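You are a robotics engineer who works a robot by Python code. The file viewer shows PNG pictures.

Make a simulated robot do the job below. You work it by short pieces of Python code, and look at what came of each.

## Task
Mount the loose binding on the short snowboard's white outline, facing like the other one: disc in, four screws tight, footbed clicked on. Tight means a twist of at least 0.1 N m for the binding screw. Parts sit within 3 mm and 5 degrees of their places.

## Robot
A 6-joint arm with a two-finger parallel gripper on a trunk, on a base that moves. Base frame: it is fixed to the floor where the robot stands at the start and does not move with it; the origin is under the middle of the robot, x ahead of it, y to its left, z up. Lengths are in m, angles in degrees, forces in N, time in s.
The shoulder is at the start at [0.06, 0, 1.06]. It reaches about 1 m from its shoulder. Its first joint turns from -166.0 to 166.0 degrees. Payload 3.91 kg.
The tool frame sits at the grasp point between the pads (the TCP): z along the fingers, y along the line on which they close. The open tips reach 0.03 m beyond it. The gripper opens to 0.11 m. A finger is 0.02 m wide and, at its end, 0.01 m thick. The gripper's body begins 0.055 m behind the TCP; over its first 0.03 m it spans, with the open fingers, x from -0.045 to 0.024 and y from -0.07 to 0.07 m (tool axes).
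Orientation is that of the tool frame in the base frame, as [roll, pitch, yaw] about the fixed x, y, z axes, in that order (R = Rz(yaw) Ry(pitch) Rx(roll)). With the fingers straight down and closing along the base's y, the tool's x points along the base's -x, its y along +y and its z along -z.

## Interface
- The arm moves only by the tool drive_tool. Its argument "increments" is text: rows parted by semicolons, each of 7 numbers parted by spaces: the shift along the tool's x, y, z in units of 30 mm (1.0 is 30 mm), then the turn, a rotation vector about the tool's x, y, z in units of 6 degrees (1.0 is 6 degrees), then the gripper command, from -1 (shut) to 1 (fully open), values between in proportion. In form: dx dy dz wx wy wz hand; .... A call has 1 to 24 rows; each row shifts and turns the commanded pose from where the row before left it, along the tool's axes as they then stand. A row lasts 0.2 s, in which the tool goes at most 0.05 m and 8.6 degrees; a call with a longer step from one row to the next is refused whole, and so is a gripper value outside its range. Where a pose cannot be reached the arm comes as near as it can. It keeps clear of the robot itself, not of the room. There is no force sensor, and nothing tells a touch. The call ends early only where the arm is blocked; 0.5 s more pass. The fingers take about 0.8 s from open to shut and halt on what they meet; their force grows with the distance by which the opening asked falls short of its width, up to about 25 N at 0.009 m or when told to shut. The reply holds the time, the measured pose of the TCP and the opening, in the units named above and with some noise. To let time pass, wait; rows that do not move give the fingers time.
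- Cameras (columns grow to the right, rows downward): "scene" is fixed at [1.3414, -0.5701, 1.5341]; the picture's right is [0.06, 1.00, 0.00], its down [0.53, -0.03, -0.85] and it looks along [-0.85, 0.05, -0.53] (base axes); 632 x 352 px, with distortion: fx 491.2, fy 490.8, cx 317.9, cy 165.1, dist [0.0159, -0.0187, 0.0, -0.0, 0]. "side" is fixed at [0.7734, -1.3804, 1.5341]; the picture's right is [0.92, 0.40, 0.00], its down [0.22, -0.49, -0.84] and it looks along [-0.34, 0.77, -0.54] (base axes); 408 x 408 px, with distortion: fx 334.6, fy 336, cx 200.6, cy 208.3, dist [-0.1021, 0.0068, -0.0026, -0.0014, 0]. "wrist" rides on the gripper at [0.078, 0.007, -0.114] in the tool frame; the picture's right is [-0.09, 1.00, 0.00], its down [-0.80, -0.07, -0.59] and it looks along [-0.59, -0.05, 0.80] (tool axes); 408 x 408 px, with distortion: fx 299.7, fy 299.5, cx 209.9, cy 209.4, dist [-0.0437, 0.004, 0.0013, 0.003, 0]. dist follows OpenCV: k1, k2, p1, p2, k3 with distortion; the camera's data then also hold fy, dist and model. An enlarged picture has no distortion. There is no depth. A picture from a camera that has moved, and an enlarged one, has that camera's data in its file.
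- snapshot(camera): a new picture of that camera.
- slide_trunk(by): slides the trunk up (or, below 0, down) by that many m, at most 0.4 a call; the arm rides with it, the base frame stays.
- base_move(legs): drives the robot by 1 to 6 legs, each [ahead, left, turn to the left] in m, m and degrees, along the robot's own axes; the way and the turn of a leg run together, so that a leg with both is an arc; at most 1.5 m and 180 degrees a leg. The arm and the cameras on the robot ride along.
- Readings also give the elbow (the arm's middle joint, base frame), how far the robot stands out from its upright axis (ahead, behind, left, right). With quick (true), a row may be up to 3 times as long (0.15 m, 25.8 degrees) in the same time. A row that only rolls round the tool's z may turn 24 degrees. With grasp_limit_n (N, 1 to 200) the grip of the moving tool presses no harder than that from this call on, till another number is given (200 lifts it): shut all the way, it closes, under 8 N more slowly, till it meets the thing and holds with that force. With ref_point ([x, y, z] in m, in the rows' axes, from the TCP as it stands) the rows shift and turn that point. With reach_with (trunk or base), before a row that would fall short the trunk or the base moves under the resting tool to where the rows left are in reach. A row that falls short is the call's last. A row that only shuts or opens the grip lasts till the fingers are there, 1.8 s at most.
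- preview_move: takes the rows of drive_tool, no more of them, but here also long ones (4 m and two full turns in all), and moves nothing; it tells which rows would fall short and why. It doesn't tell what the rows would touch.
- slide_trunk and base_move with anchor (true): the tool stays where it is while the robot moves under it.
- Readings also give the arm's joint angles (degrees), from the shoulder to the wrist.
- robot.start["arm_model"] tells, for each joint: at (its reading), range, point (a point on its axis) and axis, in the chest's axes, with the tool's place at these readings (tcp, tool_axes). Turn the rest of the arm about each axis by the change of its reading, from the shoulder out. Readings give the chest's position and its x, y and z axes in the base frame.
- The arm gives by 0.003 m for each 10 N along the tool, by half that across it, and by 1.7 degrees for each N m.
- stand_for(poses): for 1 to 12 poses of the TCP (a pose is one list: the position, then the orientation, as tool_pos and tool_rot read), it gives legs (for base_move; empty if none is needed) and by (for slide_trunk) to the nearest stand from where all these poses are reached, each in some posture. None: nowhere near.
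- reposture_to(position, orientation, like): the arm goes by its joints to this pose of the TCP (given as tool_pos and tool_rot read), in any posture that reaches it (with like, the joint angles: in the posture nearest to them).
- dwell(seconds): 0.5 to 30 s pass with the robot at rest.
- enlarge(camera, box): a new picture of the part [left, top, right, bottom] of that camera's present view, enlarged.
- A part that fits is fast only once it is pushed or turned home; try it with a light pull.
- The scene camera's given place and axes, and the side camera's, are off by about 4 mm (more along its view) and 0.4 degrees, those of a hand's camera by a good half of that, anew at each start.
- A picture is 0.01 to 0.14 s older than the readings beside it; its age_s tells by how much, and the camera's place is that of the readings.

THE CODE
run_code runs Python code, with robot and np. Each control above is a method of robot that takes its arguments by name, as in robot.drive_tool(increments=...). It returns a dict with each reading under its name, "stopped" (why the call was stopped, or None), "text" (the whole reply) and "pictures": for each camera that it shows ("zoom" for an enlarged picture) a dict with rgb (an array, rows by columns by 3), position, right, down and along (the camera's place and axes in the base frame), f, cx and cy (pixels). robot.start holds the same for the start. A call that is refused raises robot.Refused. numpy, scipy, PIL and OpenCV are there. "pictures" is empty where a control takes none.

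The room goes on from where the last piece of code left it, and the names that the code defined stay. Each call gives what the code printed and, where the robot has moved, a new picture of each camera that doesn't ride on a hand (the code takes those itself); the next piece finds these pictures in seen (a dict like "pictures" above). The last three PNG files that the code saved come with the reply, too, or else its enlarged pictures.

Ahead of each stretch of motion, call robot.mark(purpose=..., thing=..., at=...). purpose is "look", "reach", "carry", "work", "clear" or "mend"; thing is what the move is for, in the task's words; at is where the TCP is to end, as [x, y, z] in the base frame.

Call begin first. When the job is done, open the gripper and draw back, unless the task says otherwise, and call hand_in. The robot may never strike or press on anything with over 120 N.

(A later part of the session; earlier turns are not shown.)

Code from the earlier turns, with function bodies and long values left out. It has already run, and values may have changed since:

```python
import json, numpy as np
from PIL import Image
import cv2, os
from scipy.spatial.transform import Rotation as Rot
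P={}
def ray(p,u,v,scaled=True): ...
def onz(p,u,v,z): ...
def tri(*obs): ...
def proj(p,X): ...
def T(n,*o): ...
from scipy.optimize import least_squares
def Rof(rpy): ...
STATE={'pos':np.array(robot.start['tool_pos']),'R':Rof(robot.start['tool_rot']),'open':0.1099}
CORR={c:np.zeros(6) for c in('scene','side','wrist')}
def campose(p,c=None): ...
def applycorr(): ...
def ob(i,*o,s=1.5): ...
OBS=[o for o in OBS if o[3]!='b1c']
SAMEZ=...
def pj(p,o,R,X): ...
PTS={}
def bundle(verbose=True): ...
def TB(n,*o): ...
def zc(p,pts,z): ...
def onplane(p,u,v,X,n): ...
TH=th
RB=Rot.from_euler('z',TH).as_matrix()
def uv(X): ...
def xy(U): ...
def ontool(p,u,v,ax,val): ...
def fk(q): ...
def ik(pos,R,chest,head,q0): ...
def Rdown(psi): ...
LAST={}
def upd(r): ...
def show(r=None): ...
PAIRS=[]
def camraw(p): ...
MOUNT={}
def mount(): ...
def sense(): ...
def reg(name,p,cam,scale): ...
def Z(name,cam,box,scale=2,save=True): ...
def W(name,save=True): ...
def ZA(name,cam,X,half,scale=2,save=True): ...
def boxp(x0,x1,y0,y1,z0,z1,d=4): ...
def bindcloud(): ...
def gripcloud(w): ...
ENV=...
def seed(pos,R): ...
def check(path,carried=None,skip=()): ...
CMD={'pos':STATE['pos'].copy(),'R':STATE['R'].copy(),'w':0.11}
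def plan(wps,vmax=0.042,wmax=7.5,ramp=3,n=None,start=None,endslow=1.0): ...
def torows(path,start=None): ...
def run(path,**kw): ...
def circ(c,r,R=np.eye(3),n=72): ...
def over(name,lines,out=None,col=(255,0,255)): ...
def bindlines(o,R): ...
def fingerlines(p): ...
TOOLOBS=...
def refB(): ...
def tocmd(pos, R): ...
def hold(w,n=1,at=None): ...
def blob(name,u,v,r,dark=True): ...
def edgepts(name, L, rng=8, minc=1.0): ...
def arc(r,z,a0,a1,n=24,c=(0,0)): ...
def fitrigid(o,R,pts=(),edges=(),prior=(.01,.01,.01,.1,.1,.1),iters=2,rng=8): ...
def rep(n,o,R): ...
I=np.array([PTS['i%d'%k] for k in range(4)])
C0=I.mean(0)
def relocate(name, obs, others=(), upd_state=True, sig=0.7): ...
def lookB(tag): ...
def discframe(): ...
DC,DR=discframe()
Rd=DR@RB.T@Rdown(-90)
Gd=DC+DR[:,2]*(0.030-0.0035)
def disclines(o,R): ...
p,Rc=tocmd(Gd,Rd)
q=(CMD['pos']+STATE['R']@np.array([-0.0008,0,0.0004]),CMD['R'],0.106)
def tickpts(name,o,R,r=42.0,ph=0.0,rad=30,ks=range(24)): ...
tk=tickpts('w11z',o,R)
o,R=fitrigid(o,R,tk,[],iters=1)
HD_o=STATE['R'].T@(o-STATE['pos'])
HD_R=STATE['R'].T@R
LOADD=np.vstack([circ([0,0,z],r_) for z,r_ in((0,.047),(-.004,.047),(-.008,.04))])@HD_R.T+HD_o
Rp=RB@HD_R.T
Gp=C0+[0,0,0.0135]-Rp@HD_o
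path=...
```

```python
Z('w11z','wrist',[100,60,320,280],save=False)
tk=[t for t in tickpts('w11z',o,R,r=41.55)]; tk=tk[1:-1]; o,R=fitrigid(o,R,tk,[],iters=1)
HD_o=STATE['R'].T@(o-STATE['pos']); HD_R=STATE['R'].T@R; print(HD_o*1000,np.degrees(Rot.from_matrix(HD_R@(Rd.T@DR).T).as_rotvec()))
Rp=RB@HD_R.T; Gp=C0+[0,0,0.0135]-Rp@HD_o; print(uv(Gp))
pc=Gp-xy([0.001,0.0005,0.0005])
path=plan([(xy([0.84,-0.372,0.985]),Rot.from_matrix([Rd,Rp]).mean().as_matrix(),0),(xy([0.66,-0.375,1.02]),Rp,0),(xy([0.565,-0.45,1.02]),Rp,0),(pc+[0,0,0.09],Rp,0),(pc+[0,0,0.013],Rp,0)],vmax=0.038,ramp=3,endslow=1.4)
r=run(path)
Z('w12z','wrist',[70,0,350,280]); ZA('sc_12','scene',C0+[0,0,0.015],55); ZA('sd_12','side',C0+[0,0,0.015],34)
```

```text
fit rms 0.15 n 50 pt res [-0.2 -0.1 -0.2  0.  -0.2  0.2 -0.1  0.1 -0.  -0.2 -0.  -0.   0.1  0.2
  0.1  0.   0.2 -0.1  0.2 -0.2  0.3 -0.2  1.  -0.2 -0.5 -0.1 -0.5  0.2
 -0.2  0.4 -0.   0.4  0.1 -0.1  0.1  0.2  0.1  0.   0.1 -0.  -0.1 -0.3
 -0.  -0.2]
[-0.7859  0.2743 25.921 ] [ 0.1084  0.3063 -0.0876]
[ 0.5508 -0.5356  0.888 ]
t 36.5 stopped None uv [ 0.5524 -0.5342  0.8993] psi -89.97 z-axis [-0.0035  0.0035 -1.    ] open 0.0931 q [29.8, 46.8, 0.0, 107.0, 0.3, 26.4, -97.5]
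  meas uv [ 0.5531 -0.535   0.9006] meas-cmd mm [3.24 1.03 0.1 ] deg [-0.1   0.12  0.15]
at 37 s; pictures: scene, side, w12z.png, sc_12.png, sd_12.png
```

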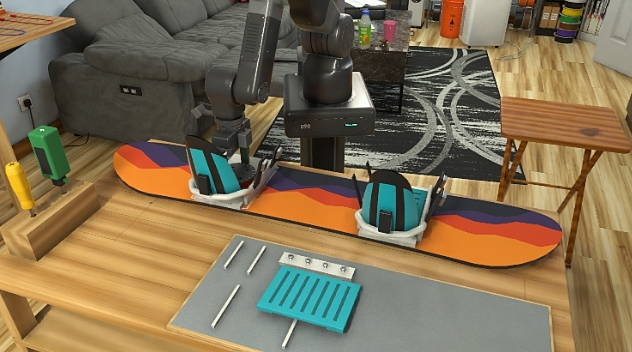

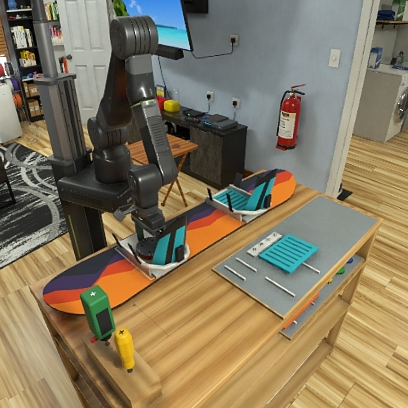

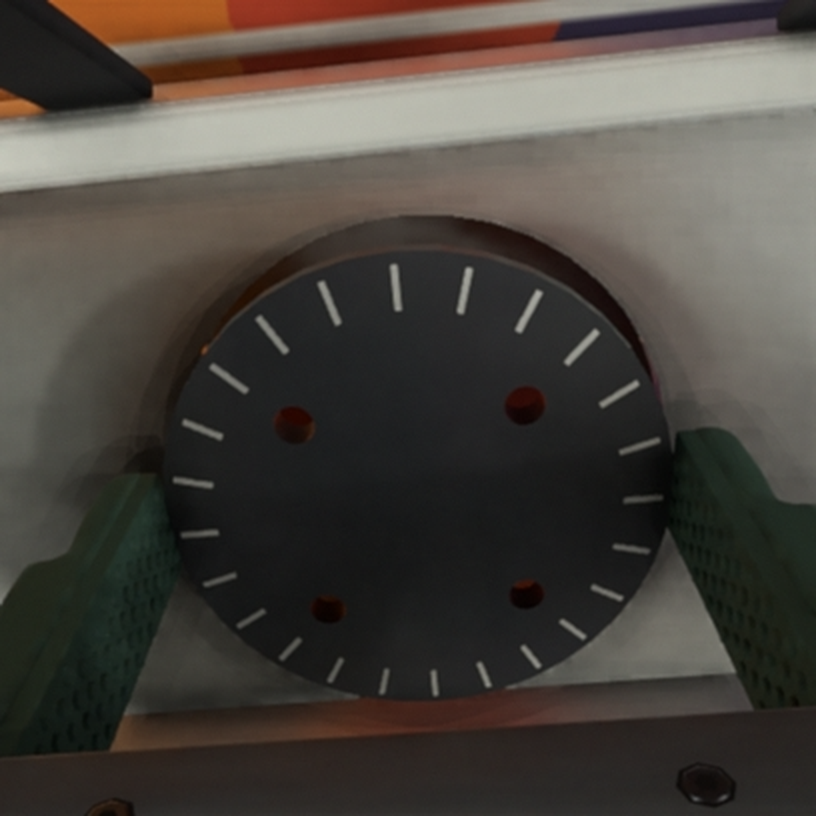

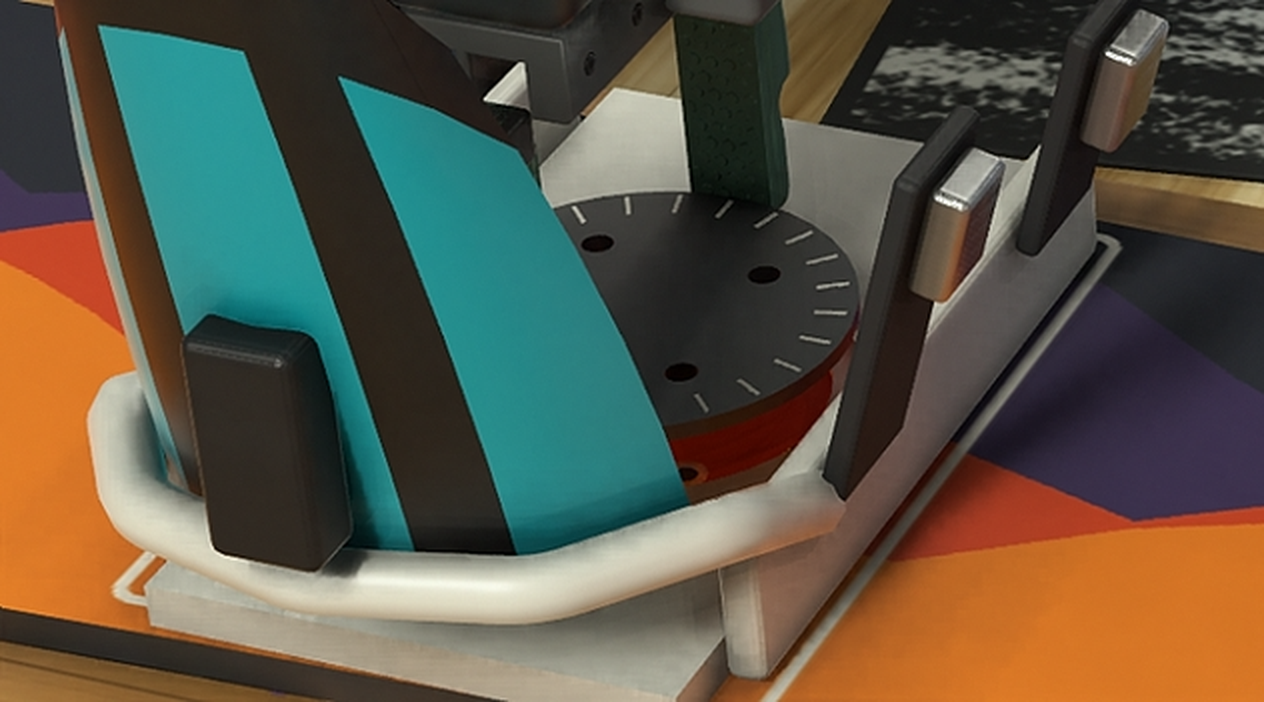

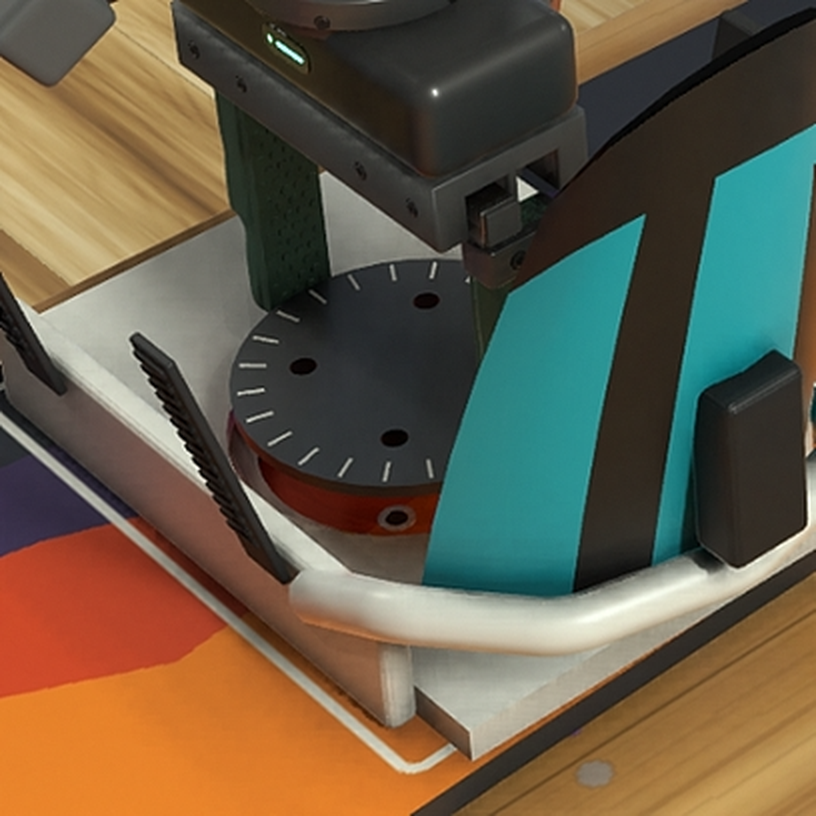

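```python
def fitdisc(o,R,views,prior=(.01,.01,.01,.02,.02,.05)):
    for it in range(3):
        tk=[t for n,ks in views for t in tickpts(n,o,R,r=41.5,ks=ks)]
        o0,R0=o,R
        def f(x):
            oo=o0+x[:3]; RR=Rot.from_rotvec(x[3:]).as_matrix()@R0
            return np.r_[[e for n,u,v,X in tk for e in (proj(n,oo+RR@np.array(X)/1000)-(u,v))/0.7],x/np.array(prior)]
        s=least_squares(f,np.zeros(6),x_scale=1e-3,loss='cauchy'); o=o0+s.x[:3]; R=Rot.from_rotvec(s.x[3:]).as_matrix()@R0
    print('disc fit n',len(tk),'med res',np.median(abs(s.fun[:-6])).round(2)*0.7,'max',abs(s.fun[:-6]).max().round(1)*.7); return o,R
o=STATE['pos']+STATE['R']@HD_o; R=STATE['R']@HD_R; rep('pred',o,R)
h=[T('h',('sc_12',597,242),('sd_12',302,366)),T('h',('sc_12',764,274),('sd_12',426,300))]; print([(uv(x-C0)*1000).round(2) for x in h])
o,R=fitdisc(o,R,[('sc_12',range(2,14)),('sd_12',range(10,23))]); rep('fixed cams',o,R); oD,RD=o,R
o3,R3=fitdisc(STATE['pos']+STATE['R']@HD_o,STATE['R']@HD_R,[('w12z',range(24))]); rep('wrist',o3,R3)
pts=[('sc_12',147,591,(105,-60,10)),('sd_12',470,729,(105,-60,10)),('sc_12',149,624,(105,-60,0)),('sd_12',470,759,(105,-60,0)),('sc_12',677,698,(105,60,10)),('sc_12',614,88,(-105,-60,10))]
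oB,RBi=fitrigid(C0.copy(),RB.copy(),pts,[],prior=(.003,.003,.0002,.001,.001,.02),iters=1); rep('binding',oB,RBi)
oB,RBi=fitrigid(C0.copy(),RB.copy(),[],[('w12z',arc(48,10,215,325,30))],prior=(.003,.003,.0002,.001,.001,.02),rng=12); rep('binding by wrist',oB,RBi)
for n in('sc_12','sd_12','w12z'): over(n,disclines(oD,RD)+bindlines(C0,RB)[:2]+list(I))
```

```text
pred off mm [ 2.18  0.48 26.1 ] rot deg [-0.1   0.12  0.15]
h [ 0.278  -0.7142  0.8751] [0.3, 0.3]
h [ 0.2935 -0.6771  0.8751] [0.2, 0.2]
[array([-20.  , -18.52,  26.51]), array([-19.96,  21.65,  26.55])]
disc fit n 24 med res 0.23099999999999998 max 2.6599999999999997
fixed cams off mm [ 0.04  1.72 26.46] rot deg [0.46 0.22 0.1 ]
disc fit n 24 med res 0.22399999999999998 max 2.52
wrist off mm [ 2.18  0.26 26.3 ] rot deg [-0.01  0.22  0.16]
fit rms 1.31 n 18 pt res [-2.  -6.3 -0.1  1.7  2.5  0.4  2.9  2.2  0.2 -0.6  0.5 -1.2]
binding off mm [-1.22  0.59 -0.04] rot deg [-0.01 -0.01  0.13]
fit rms 0.35 n 34 pt res []
binding by wrist off mm [ 0.79 -0.1  -0.04] rot deg [ 0.    0.   -0.05]
at 37 s; pictures: sc_12.png, sd_12.png, w12z.png
```

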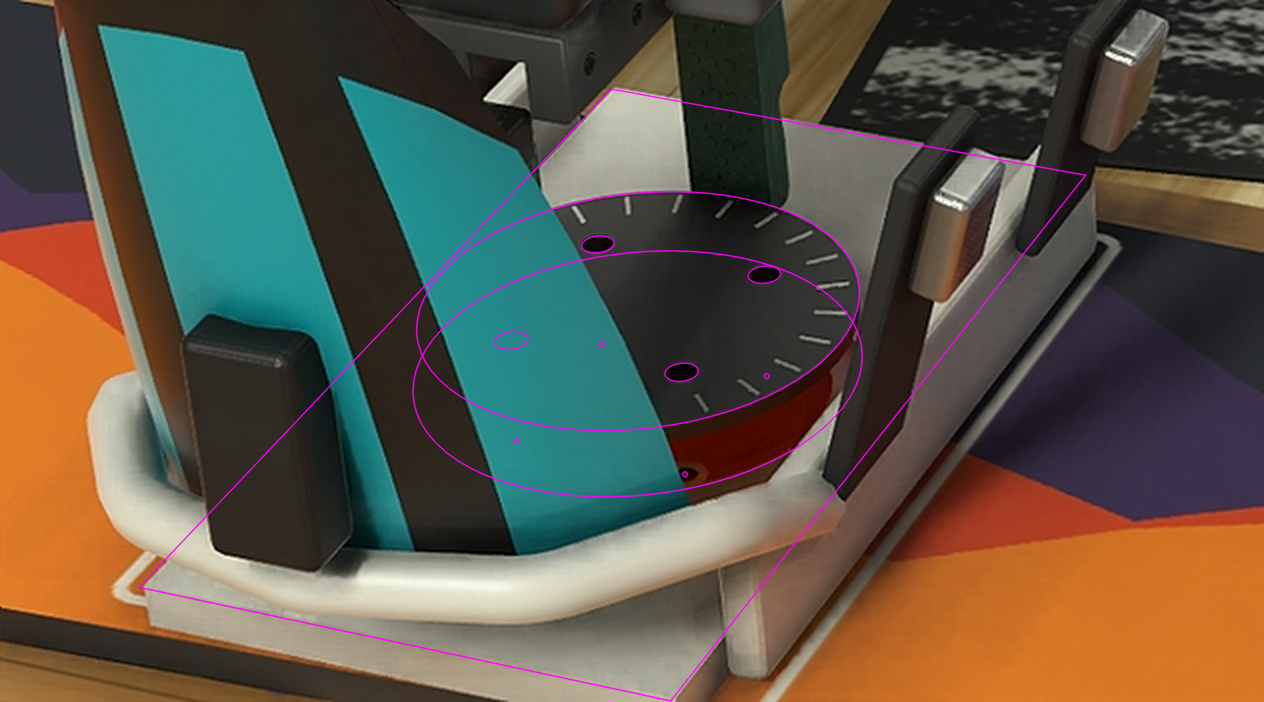

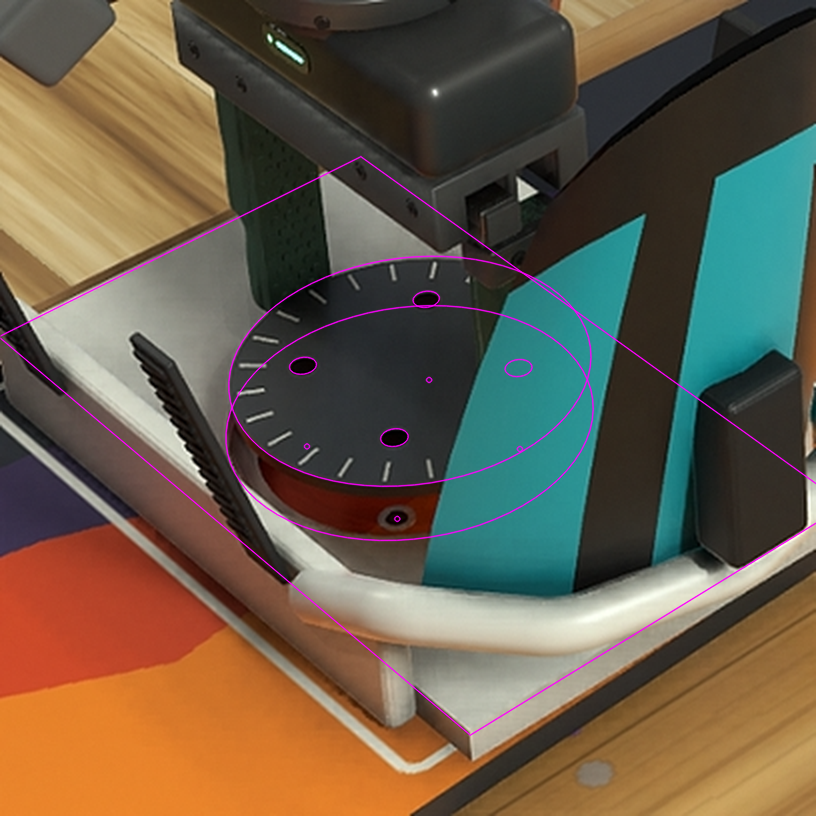

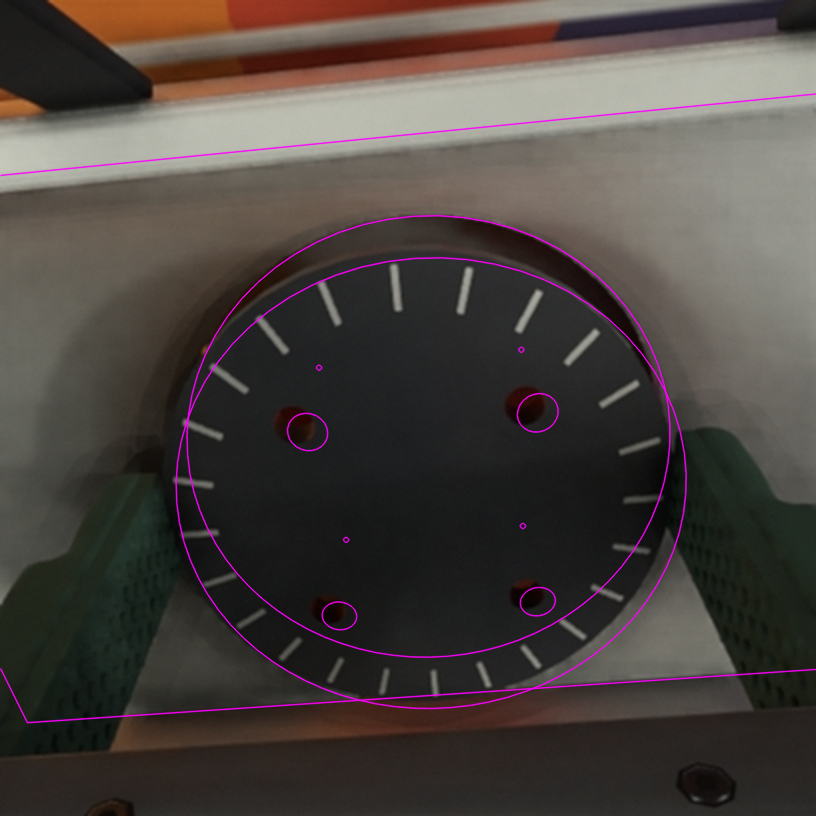

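```python
import inspect
Z('w12z','wrist',[70,0,350,280],save=False); ZA('sc_12','scene',C0+[0,0,0.015],55,save=False); ZA('sd_12','side',C0+[0,0,0.015],34,save=False)
def addticks(tag,views,ks):
    d={}
    for n,o,R,kk in views:
        for k in kk:
            t=tickpts(n,o,R,r=41.5,ks=[k])
            if t and np.linalg.norm(proj(n,o+R@np.array(t[0][3])/1000)-t[0][1:3])<1.5: d.setdefault(k,[]).append(t[0][:3])
    for k in ks:
        if len(d.get(k,[]))>=2: ob('%s_%d'%(tag,k),*d[k],s=0.8)
addticks('T12',[('sc_12',oD,RD,range(2,14)),('sd_12',oD,RD,range(10,23)),('w12z',o3,R3,range(24))],[3,6,9,11,12,13,15,18,21])
for w in('w6','w7','w8'):
    for k,r_ in enumerate([28,28,23,23]): ob('i%d'%k,(w,*proj(w,PTS['i%d'%k])),s=1)
Z_=None
STOPSIG=np.array([.0005]*3+[.001]*3)
def bundle(verbose=True):
    ids=sorted({o[3] for o in OBS}); cams=['scene','side','wrist']
    stops=sorted({P[o[0]]['stop'] for o in OBS+TOOLOBS if P[o[0]]['cam']=='wrist' or o in TOOLOBS})
    X0=[PTS[i] if i in PTS else tri(*[(o[0],o[1],o[2]) for o in OBS if o[3]==i])[0] for i in ids]
    x0=np.concatenate([np.concatenate([CORR[c] for c in cams]),np.zeros(6*len(stops)),np.ravel(X0)])
    n0=18+6*len(stops); ix={i:k for k,i in enumerate(ids)}; names=sorted({o[0] for o in OBS+TOOLOBS})
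    R00={n:campose(P[n],np.zeros(6))[1] for n in names}
    def res(x,det=False):
        C={c:x[6*k:6*k+6] for k,c in enumerate(cams)}; D={s:x[18+6*k:24+6*k] for k,s in enumerate(stops)}; X=x[n0:].reshape(-1,3)
        DRr={s:cv2.Rodrigues(D[s][3:].copy())[0] for s in stops}; CR={c:cv2.Rodrigues(C[c][3:].copy())[0] for c in cams}; cp={}
        for n in names:
            p=P[n]; o=p['pos0']+R00[n]@C[p['cam']][:3]; R=R00[n]@CR[p['cam']]
            if p['cam']=='wrist': d=D[p['stop']]; o=p['tpos']+d[:3]+DRr[p['stop']]@(o-p['tpos']); R=DRr[p['stop']]@R
            cp[n]=(o,R)
        r=[];dd=[]
        for n,u,v,i,s in OBS:
            e=pj(P[n],*cp[n],X[ix[i]])-(u,v); r+=list(e/s); dd.append((n,i,e))
        for n,u,v,t,s in TOOLOBS:
            p=P[n]; d=D[p['stop']]; e=pj(p,*cp[n],p['tpos']+d[:3]+DRr[p['stop']]@p['tR']@np.array(t))-(u,v); r+=list(e/s); dd.append((n,t,e))
        for g in SAMEZ:
            g=[i for i in g if i in ix]; z=np.array([X[ix[i],2] for i in g]); r+=list((z-z.mean())/0.0002)
        for c in cams: r+=list(C[c]/(np.array([.004,.004,.007,.007,.007,.007]) if c!='wrist' else np.array([.0023,.0023,.004,.004,.004,.004])))
        for s in stops: r+=list(D[s]/STOPSIG)
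        return dd if det else np.array(r)
    sol=least_squares(res,x0,x_scale=1e-3,loss='soft_l1',f_scale=2)
    for k,c in enumerate(cams): CORR[c]=sol.x[6*k:6*k+6]
    for i in ids: PTS[i]=sol.x[n0:].reshape(-1,3)[ix[i]]
    applycorr()
    if verbose:
        print('cost',sol.cost,len(sol.fun))
        for c in cams: print(c,CORR[c][:3]*1000,np.degrees(CORR[c][3:]))
        for k,s in enumerate(stops): d=sol.x[18+6*k:24+6*k]; print('stop',s,(uv(d[:3])*1000).round(2),np.degrees(uv(d[3:])).round(3))
        for n,i,e in res(sol.x,True):
            if np.abs(e).max()>3: print(n,i,e.round(1))
    return sol
for n,p in P.items():
    if p.get('wcam') is not None and p['cam']!='wrist' or (p.get('wcam') is not None): o_,R_=p['wcam']; p['tR']=R_@MOUNT['R'].T; p['tpos']=o_-p['tR']@MOUNT['t']
print(MOUNT['t'],np.std([tR.T@(o-tp) for tp,tR,o,R in PAIRS],0))
sol=bundle()
I=np.array([PTS['i%d'%k] for k in range(4)]); C0=I.mean(0); eu=(I[2]+I[3]-I[0]-I[1]); ev=(I[1]+I[2]-I[0]-I[3]); print('C0',uv(C0),np.degrees((np.arctan2(eu[1],eu[0])+np.arctan2(-ev[0],ev[1]))/2-TH))
```

```text
[ 0.0776  0.0071 -0.1142] [0.0008 0.0007 0.0008]
cost 25.92169958444447 369
scene [ 1.926  -4.2118  8.2122] [-0.1682 -0.082   0.0854]
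side [ 0.4965  3.2652 -1.4821] [-0.0225 -0.2763 -0.1202]
wrist [-0.9201 -1.4759  1.7845] [-0.101  -0.0135 -0.0679]
stop 0 [-0.3  -0.26 -0.01] [-0.017  0.016 -0.041]
stop 1 [0.34 0.39 0.26] [ 0.042 -0.042  0.029]
stop 2 [ 0.11 -0.24 -0.59] [-0.031 -0.015  0.015]
stop 5 [-0.13 -0.44 -0.13] [-0.003  0.003 -0.006]
stop 6 [0.54 0.09 0.21] [-0.001 -0.006  0.006]
stop 7 [0.26 0.3  0.03] [ 0.004 -0.003  0.002]
stop 8 [-0.29  0.07 -0.17] [ 0.003  0.003 -0.003]
stop 10 [ 0.53 -0.15 -0.12] [-0.003 -0.007 -0.003]
stop 14 [-1.26  0.24  0.51] [0.009 0.007 0.008]
w0_fl (0.01, np.float64(-0.0557), 0.03) [ 0.3 -6.5]
w0_fl (-0.01, np.float64(-0.0557), 0.03) [3.8 0.8]
w0_fr (-0.01, np.float64(0.0557), 0.03) [-4.6  7.3]
w2z (0.0098, 0.0187, 0.03) [-4.   2.5]
sc_g2 (0, -0.027, 0.03) [-3.6 -6.1]
C0 [ 0.5512 -0.535   0.8485] 0.11081022446211511
at 37 s; pictures: 125_zoom.png, 126_zoom.png, 127_zoom.png
```

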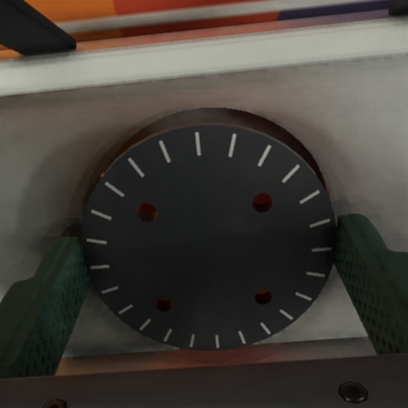

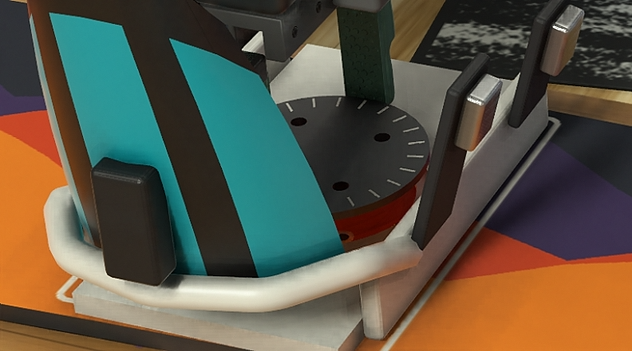

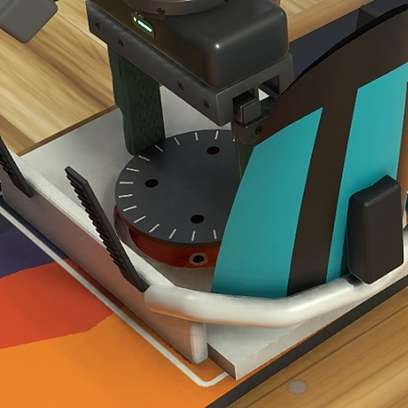

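```python
oD,RD=fitdisc(oD,RD,[('sc_12',range(3,14)),('sd_12',range(11,22))]); rep('disc fixed cams',oD,RD)
o3,R3=fitdisc(o3,R3,[('w12z',range(24))]); rep('disc wrist',o3,R3)
RD=RB@Rot.from_rotvec(np.radians([0.1,0.22,0.12])).as_matrix()
def reloc_disc(name,o3,R3,oD,RD):
    tk=tickpts(name,o3,R3,r=41.5); tk=[t for t in tk if np.linalg.norm(proj(name,o3+R3@np.array(t[3])/1000)-t[1:3])<1.2]
    p=P[name]; sh=oD-o3; p['position']=p['position']+sh; return sh
sh=reloc_disc('w12z',o3,R3,oD,RD); print(uv(sh)*1000)
oB,RBi=fitrigid(C0.copy(),RB.copy(),[],[('w12z',arc(48,10,205,335,30))],prior=(.003,.003,.0001,.001,.001,.02),rng=12); rep('binding by wrist',oB,RBi)
def seg(a,b,n=14): return np.linspace(a,b,n)/1000
oB,RBi=fitrigid(C0.copy(),RB.copy(),[],[('sc_12',seg((105,-50,0),(105,45,0))),('sc_12',seg((-105,-55,10),(-105,-42,10),6)),('sc_12',seg((-105,-15,10),(-105,12,10),8)),('sc_12',seg((-100,-60,10),(-80,-60,10),6)),('sc_12',seg((105,-60,1),(105,-60,9),6)),
  ('sd_12',seg((105,-55,0),(105,20,0))),('sd_12',seg((88,-60,0),(103,-60,0),6)),('sd_12',seg((88,-60,10),(103,-60,10),6)),('sd_12',seg((-105,-40,10),(-105,15,10)))],prior=(.003,.003,.0001,.001,.001,.02),rng=8); rep('binding by fixed',oB,RBi)
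for n in('sc_12','sd_12','w12z'): over(n,bindlines(oB,RBi)[:2]+list(I))
```

```text
disc fit n 22 med res 0.20299999999999999 max 1.3299999999999998
disc fixed cams off mm [-0.05  1.69 26.48] rot deg [0.18 0.15 0.22]
disc fit n 24 med res 0.21 max 2.52
disc wrist off mm [ 1.38  1.2  26.61] rot deg [-0.04  0.14  0.18]
[-1.4303  0.4917 -0.1291]
fit rms 0.7 n 36 pt res []
binding by wrist off mm [-1.28  1.36 -0.01] rot deg [ 0.   -0.   -0.23]
fit rms 0.38 n 81 pt res []
binding by fixed off mm [-1.05  0.42  0.01] rot deg [-0.   -0.02  0.13]
at 37 s; pictures: sc_12.png, sd_12.png, w12z.png
```

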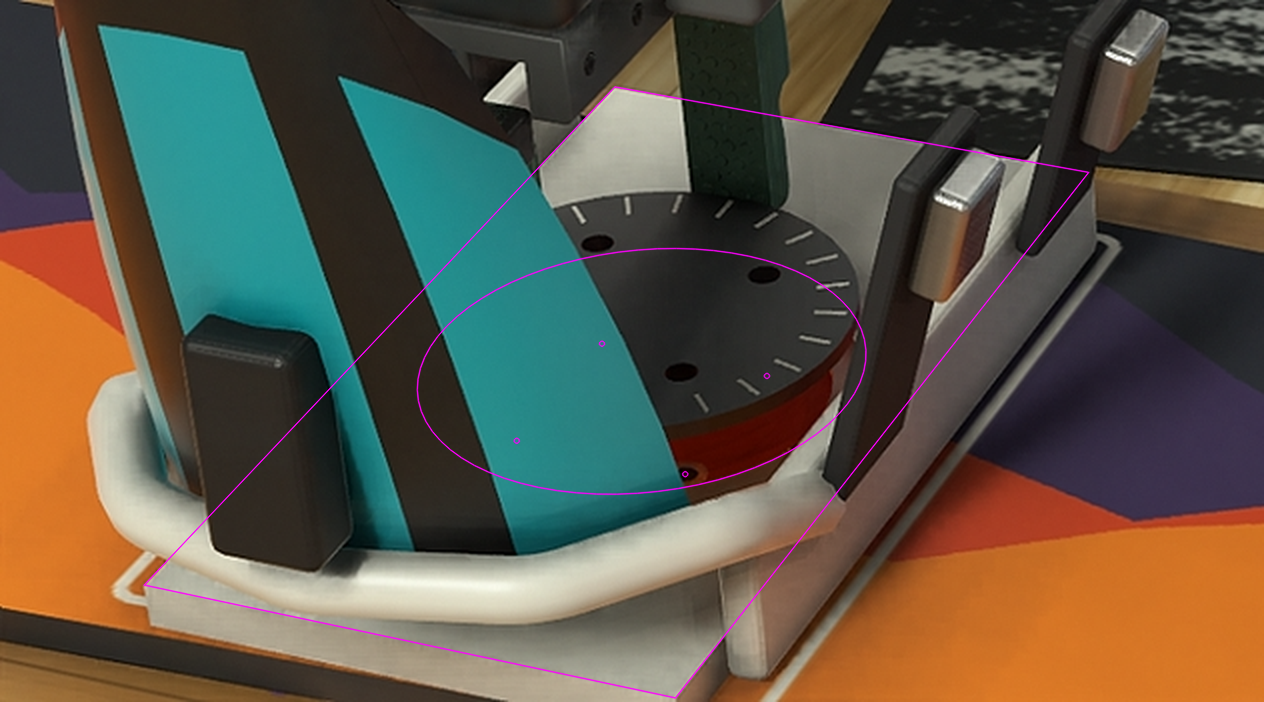

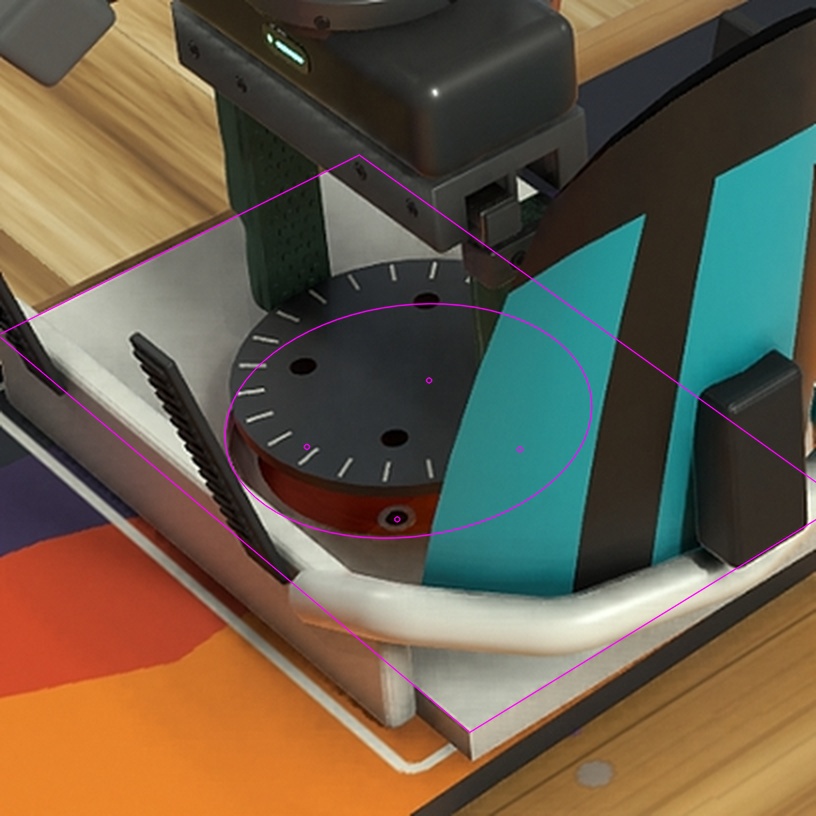

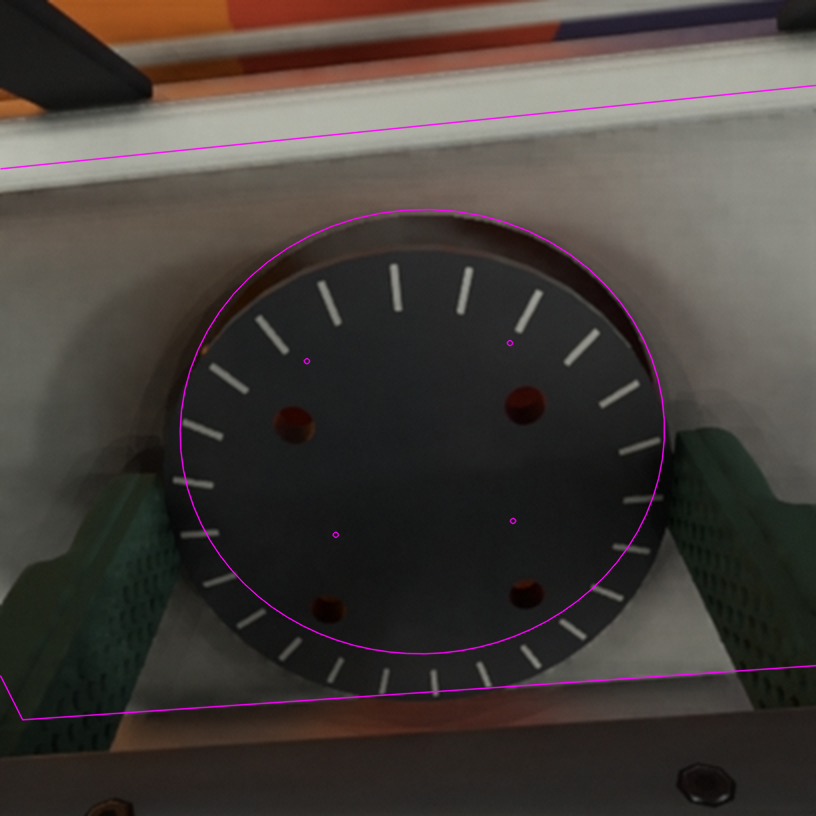

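```python
for n,p in P.items():
    if 'big' not in p: im=Image.fromarray(p['rgb']); p['big']=np.array(im.resize((im.width*p['scale'],im.height*p['scale']),Image.LANCZOS))
B0,BR,bth=refB()
def fitcircle(views,c,r,R,rng=7,fixz=False):
    for it in range(3):
        E=[]
        for n,a0,a1 in views:
            L=arc(r*1000,0,a0,a1,40); A=np.radians(np.linspace(a0,a1,40))
            E+=[(n,A[i],q,nn) for i,q,nn in edgepts(n,L@R.T+c,rng=rng if it==0 else 4)]
        def f(x): return np.r_[[(proj(n,c+x[:3]+(r+x[3])*(R@np.array([np.cos(a),np.sin(a),0])))-q)@nn for n,a,q,nn in E],x[2]*(1e6 if fixz else 100)]
        s=least_squares(f,np.zeros(4),x_scale=1e-3,loss='cauchy'); c=c+s.x[:3]; r+=s.x[3]
    print('circle',uv(c),'r %.2f'%(r*1000),'n',len(E),'med',np.median(abs(s.fun)).round(2)); return c,r
c,r_=fitcircle([('sc_b2',-20,200),('sd_b2',-20,230)],B0+[0,0,.01],.048,BR); print((BR.T@(c-B0)*1000))
c,r_=fitcircle([('w2z',70,350)],c,r_,BR,fixz=True)
c,r_=fitcircle([('sc_b2',-10,180),('sd_b2',-20,130)],B0+[0,0,.004],.041,BR,rng=4); print((BR.T@(c-B0)*1000))
c,r_=fitcircle([('sc_b2',10,170),('sd_b2',-20,110)],B0+[0,0,.0],.041,BR,rng=4); print((BR.T@(c-B0)*1000))
DC,DR=discframe(); c,r_=fitcircle([('sc_disc',90,270),('sd_disc',60,230)],DC,.047,DR,rng=4); print(DR.T@(c-DC)*1000)
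```

```text
circle [0.849  0.0058 0.8586] r 47.52 n 78 med 0.16
[-0.067   0.0701 10.1121]
circle [0.8494 0.0064 0.8586] r 47.65 n 39 med 0.35
circle [0.849  0.0058 0.8526] r 40.40 n 79 med 0.11
[-0.0895  0.1176  4.1059]
circle [0.8494 0.0056 0.8484] r 41.19 n 71 med 0.32
[-0.2349 -0.325  -0.0603]
circle [ 0.9255 -0.3757  0.8635] r 47.05 n 74 med 0.22
[ 0.1634 -0.1282 -0.1213]
at 37 s; pictures: none, as the robot has not moved
```

```python
def lookD(tag,o,R):
    Z('w'+tag,'wrist',[70,0,350,280],save=False); ZA('sc_'+tag,'scene',C0+[0,0,0.015],55,save=False); ZA('sd_'+tag,'side',C0+[0,0,0.015],34,save=False)
    o,R=fitdisc(o,R,[('sc_'+tag,range(3,14)),('sd_'+tag,range(11,22))],prior=(.01,.01,.01,.004,.004,.05)); rep('disc fixed cams',o,R)
    oB,RBi=fitrigid(C0+xy([-.001,.0005,0]),RB.copy(),[],[('sc_'+tag,seg((105,-50,0),(105,45,0))),('sc_'+tag,seg((-105,-55,10),(-105,-42,10),6)),('sc_'+tag,seg((-105,-15,10),(-105,12,10),8)),('sc_'+tag,seg((-100,-60,10),(-80,-60,10),6)),('sc_'+tag,seg((105,-60,1),(105,-60,9),6)),
      ('sd_'+tag,seg((105,-55,0),(105,20,0))),('sd_'+tag,seg((88,-60,0),(103,-60,0),6)),('sd_'+tag,seg((88,-60,10),(103,-60,10),6)),('sd_'+tag,seg((-105,-40,10),(-105,15,10)))],prior=(.003,.003,.0001,.001,.001,.02),rng=8); rep('binding by fixed',oB,RBi)
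    return o,R,oB,RBi
d=xy([-0.00105,-0.00105,-0.0118])
r=run(plan([(CMD['pos']+d*[1,1,0.4],None,0),(CMD['pos']+d,None,0)],n=5,ramp=1.5))
oD,RD,oB,RBi=lookD('13',oD+d,RD)
o3,R3=fitdisc(STATE['pos']+STATE['R']@HD_o,STATE['R']@HD_R,[('w13',range(24))]); rep('disc wrist',o3,R3); reloc_disc('w13',o3,R3,oD,RD)
c,r_=fitcircle([('w13',215,325)],oB+[0,0,.01],.0475,RB,fixz=True)
o4,R4=fitrigid(oB,RBi,[],[('w13',arc(47.55,10,215,325,30))],prior=(.003,.003,.0001,.001,.001,.002),rng=5); rep('binding by wrist',o4,R4)
for n in('sc_13','sd_13','w13'): over(n,[circ(oB+[0,0,.01],.0475)]+list(I))
```

```text
t 37.9 stopped None uv [ 0.5485 -0.5358  0.8885] psi -89.97 z-axis [-0.0035  0.0035 -1.    ] open 0.0931 q [29.9, 48.4, 0.0, 107.3, 0.4, 24.5, -97.7]
  meas uv [ 0.5493 -0.5359  0.8885] meas-cmd mm [ 0.53  1.23 -0.19] deg [-0.1   0.11  0.19]
disc fit n 22 med res 0.161 max 2.3099999999999996
disc fixed cams off mm [-2.36  0.74 15.23] rot deg [-0.14  0.02  0.15]
fit rms 0.43 n 76 pt res []
binding by fixed off mm [-0.95  0.89  0.02] rot deg [ 0.01 -0.02 -0.18]
disc fit n 24 med res 0.20299999999999999 max 2.8699999999999997
disc wrist off mm [-2.32  0.37 14.5 ] rot deg [-0.05  0.14  0.23]
circle [ 0.5501 -0.5344  0.8586] r 47.60 n 40 med 0.35
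fit rms 0.36 n 36 pt res []
binding by wrist off mm [-1.17  0.58  0.02] rot deg [ 0.01 -0.02 -0.17]
at 38 s; pictures: scene, side, sc_13.png, sd_13.png, w13.png
```

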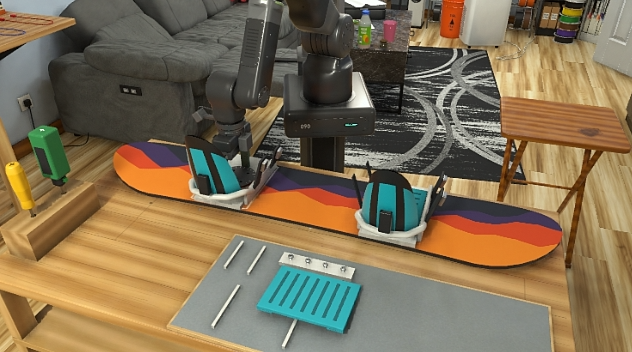

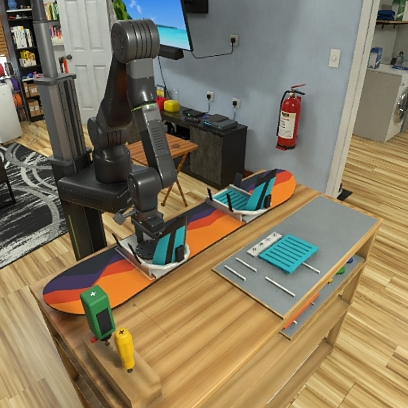

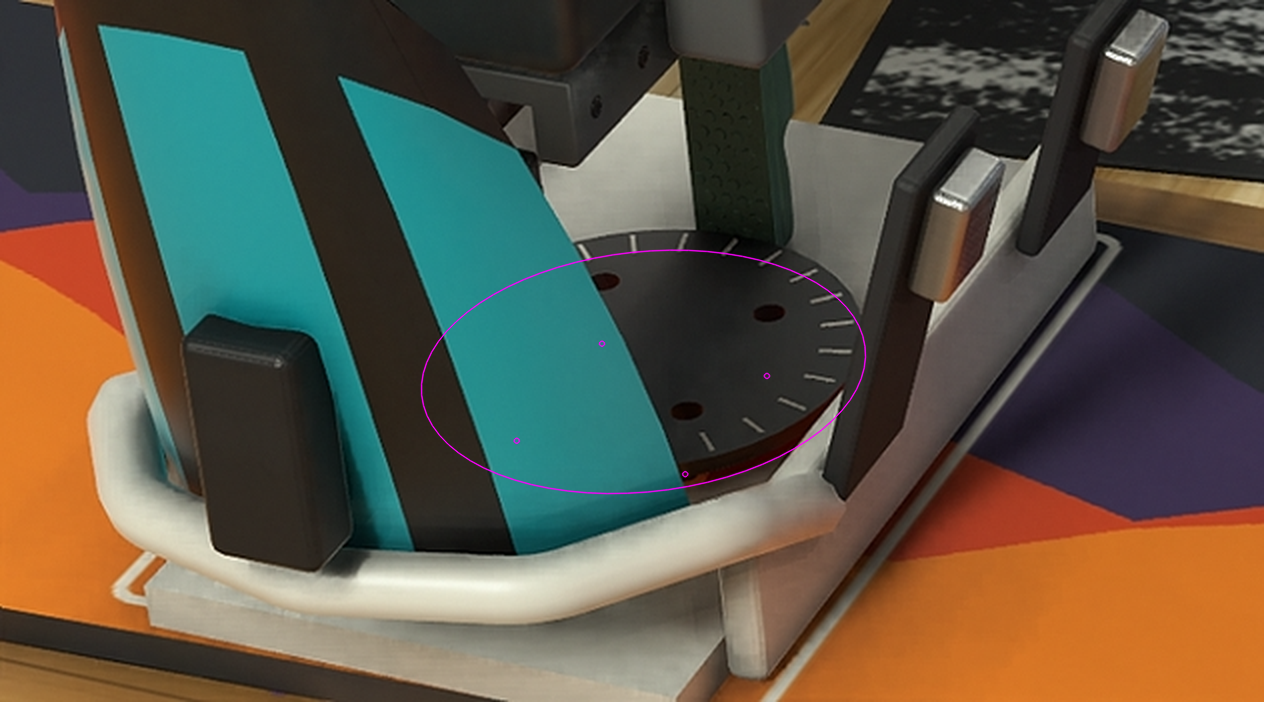

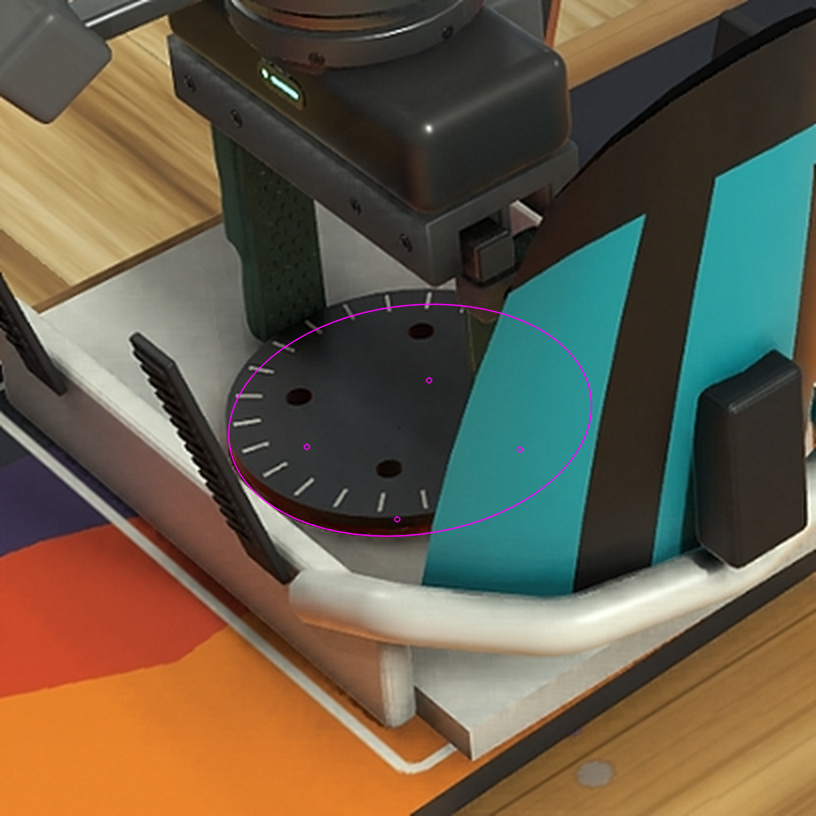

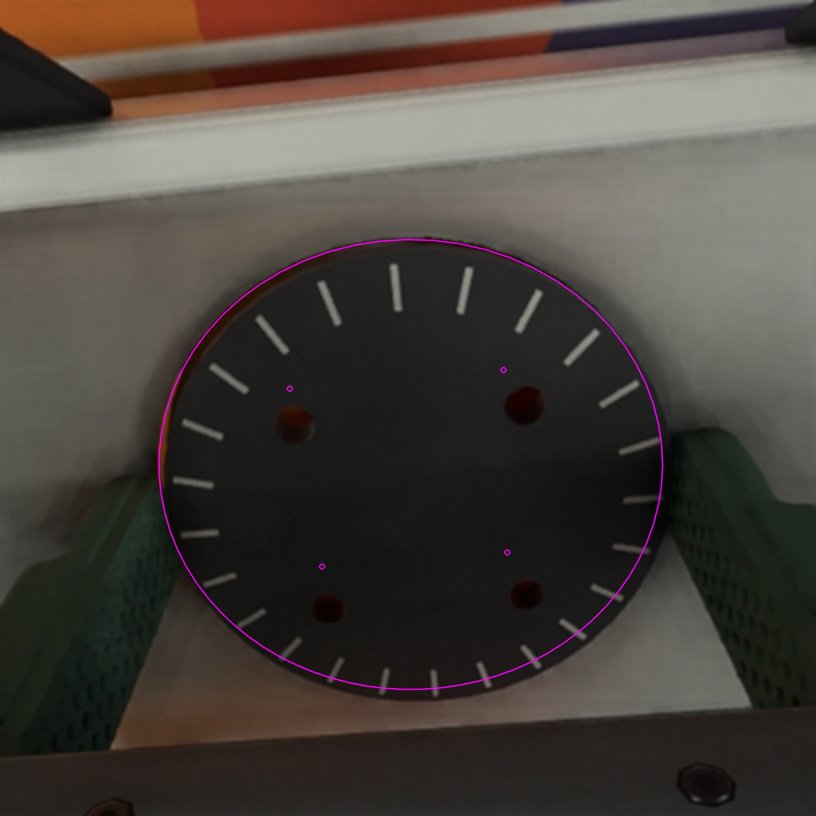

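```python
print(LAST['text'])
for k in range(2):
    r=upd(robot.dwell(seconds=0.6)); sense(); print(r['tool_pos'],r['joint angles'],r['chest position'],r['robot x, y, heading'],uv(STATE['pos']))
    oD,RD,oB,RBi=lookD('14',oD,RD)
Image.fromarray(P['sd_14']['big']).save('sd_14.png')
```

```text
clock: 37.9
tool_pos: [0.3013, -0.7051, 0.8885]
tool_rot: [179.8, 0.2, -112.5]
opening: 0.0931
joint angles: [29.9, 48.4, 0.0, 107.3, 0.4, 24.5, -97.7]
elbow: [0.2428, -0.6007, 1.4437]
joints allow a turn about the tool's z of: [270.0, -70.0]
trunk travel left (down, up): [-0.535, 0.005]
robot x, y, heading: [-0.0648, -0.4548, 0.2]
stands out: [0.459, 0.28, 0.28, 0.348]
chest position: [-0.0649, -0.4553, 1.1201]
chest axes: [[1.0, 0.0016, -0.001], [-0.0016, 1.0, 0.001], [0.001, -0.001, 1.0]]
[0.3014, -0.7052, 0.8887] [29.9, 48.3, 0.0, 107.2, 0.4, 24.5, -97.7] [-0.0649, -0.4552, 1.1201] [-0.0648, -0.4548, 0.2] [ 0.5494 -0.5358  0.8887]
disc fit n 22 med res 0.22399999999999998 max 2.2399999999999998
disc fixed cams off mm [-2.17  0.85 14.95] rot deg [-0.22  0.09  0.11]
fit rms 0.51 n 77 pt res []
binding by fixed off mm [-1.14  0.   -0.  ] rot deg [-0.02 -0.01  0.39]
[0.3014, -0.7052, 0.8887] [29.9, 48.3, 0.0, 107.2, 0.4, 24.5, -97.7] [-0.0649, -0.4552, 1.1201] [-0.0648, -0.4548, 0.2] [ 0.5494 -0.5358  0.8887]
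disc fit n 22 med res 0.196 max 2.2399999999999998
disc fixed cams off mm [-2.21  0.84 14.94] rot deg [-0.2   0.09  0.11]
fit rms 0.52 n 77 pt res []
binding by fixed off mm [-1.12  0.12  0.  ] rot deg [-0.01 -0.01  0.31]
at 39 s; pictures: scene, side, sd_14.png
```

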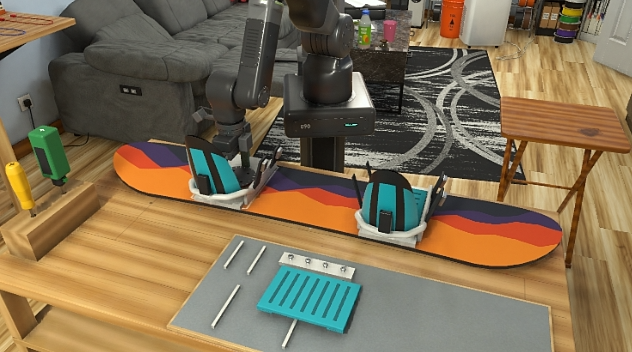

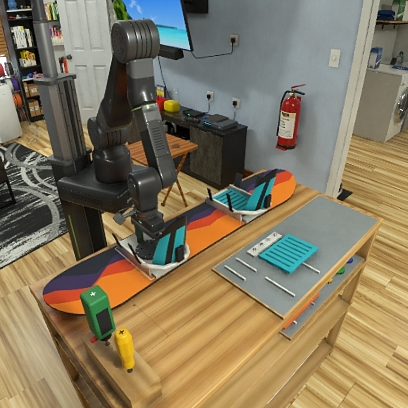

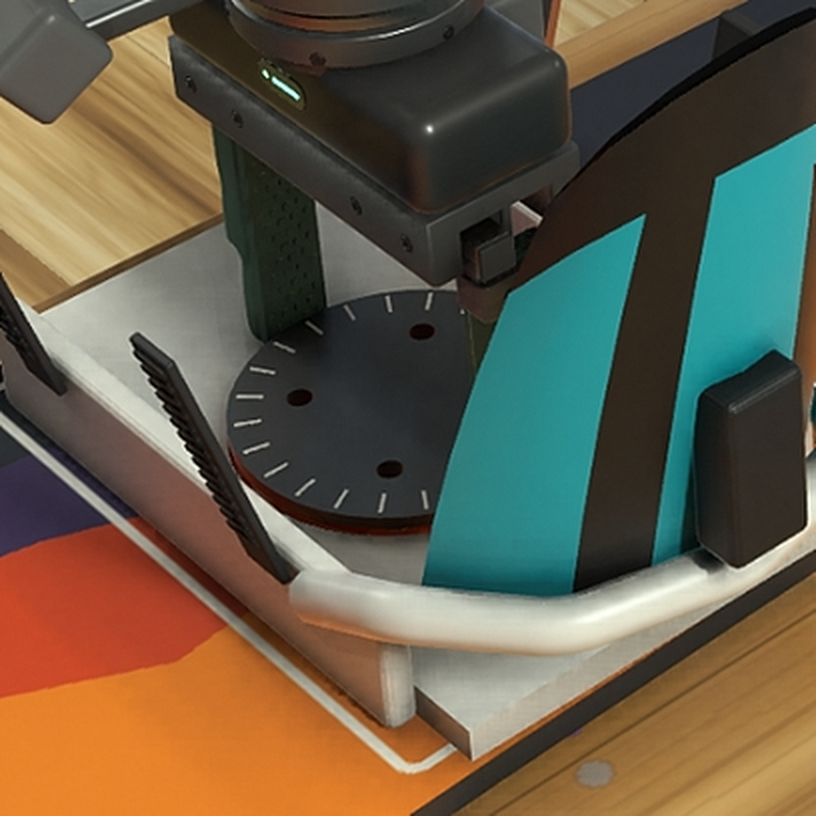

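```python
d=xy([0.0011,-0.0002,-0.0006])
r=run(plan([(CMD['pos']+d,None,0)],n=2,ramp=1))
oD,RD,oB,RBi=lookD('15',oD+d,RD)
o3,R3=fitdisc(STATE['pos']+STATE['R']@HD_o,STATE['R']@HD_R,[('w15',range(24))]); rep('disc wrist',o3,R3); reloc_disc('w15',o3,R3,oD,RD)
o4,R4=fitrigid(C0+xy([-.0011,.0006,0]),RB.copy(),[],[('w15',arc(47.55,10,215,325,30))],prior=(.003,.003,.0001,.001,.001,.002),rng=5); rep('binding by wrist',o4,R4)
for n in('sd_15','w15'): over(n,[circ(o4+[0,0,.01],.0475)]+list(I))
```

```text
t 39.8 stopped None uv [ 0.55   -0.5363  0.8886] psi -89.97 z-axis [-0.0017  0.0035 -1.    ] open 0.0931 q [30.0, 48.5, 0.0, 107.0, 0.4, 24.6, -97.7]
  meas uv [ 0.5488 -0.5356  0.8901] meas-cmd mm [-1.08  1.69  2.04] deg [-0.24 -0.05  0.12]
disc fit n 22 med res 0.154 max 2.3099999999999996
disc fixed cams off mm [-0.97  0.55 14.86] rot deg [-0.01  0.07  0.13]
fit rms 0.49 n 77 pt res []
binding by fixed off mm [-1.07  0.32  0.  ] rot deg [-0.01 -0.02  0.18]
disc fit n 24 med res 0.175 max 3.08
disc wrist off mm [-2.73  0.58 16.22] rot deg [-0.19 -0.01  0.18]
fit rms 0.45 n 36 pt res []
binding by wrist off mm [-1.22  0.63 -0.  ] rot deg [ 0.  0. -0.]
at 40 s; pictures: scene, side, sd_15.png, w15.png
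```

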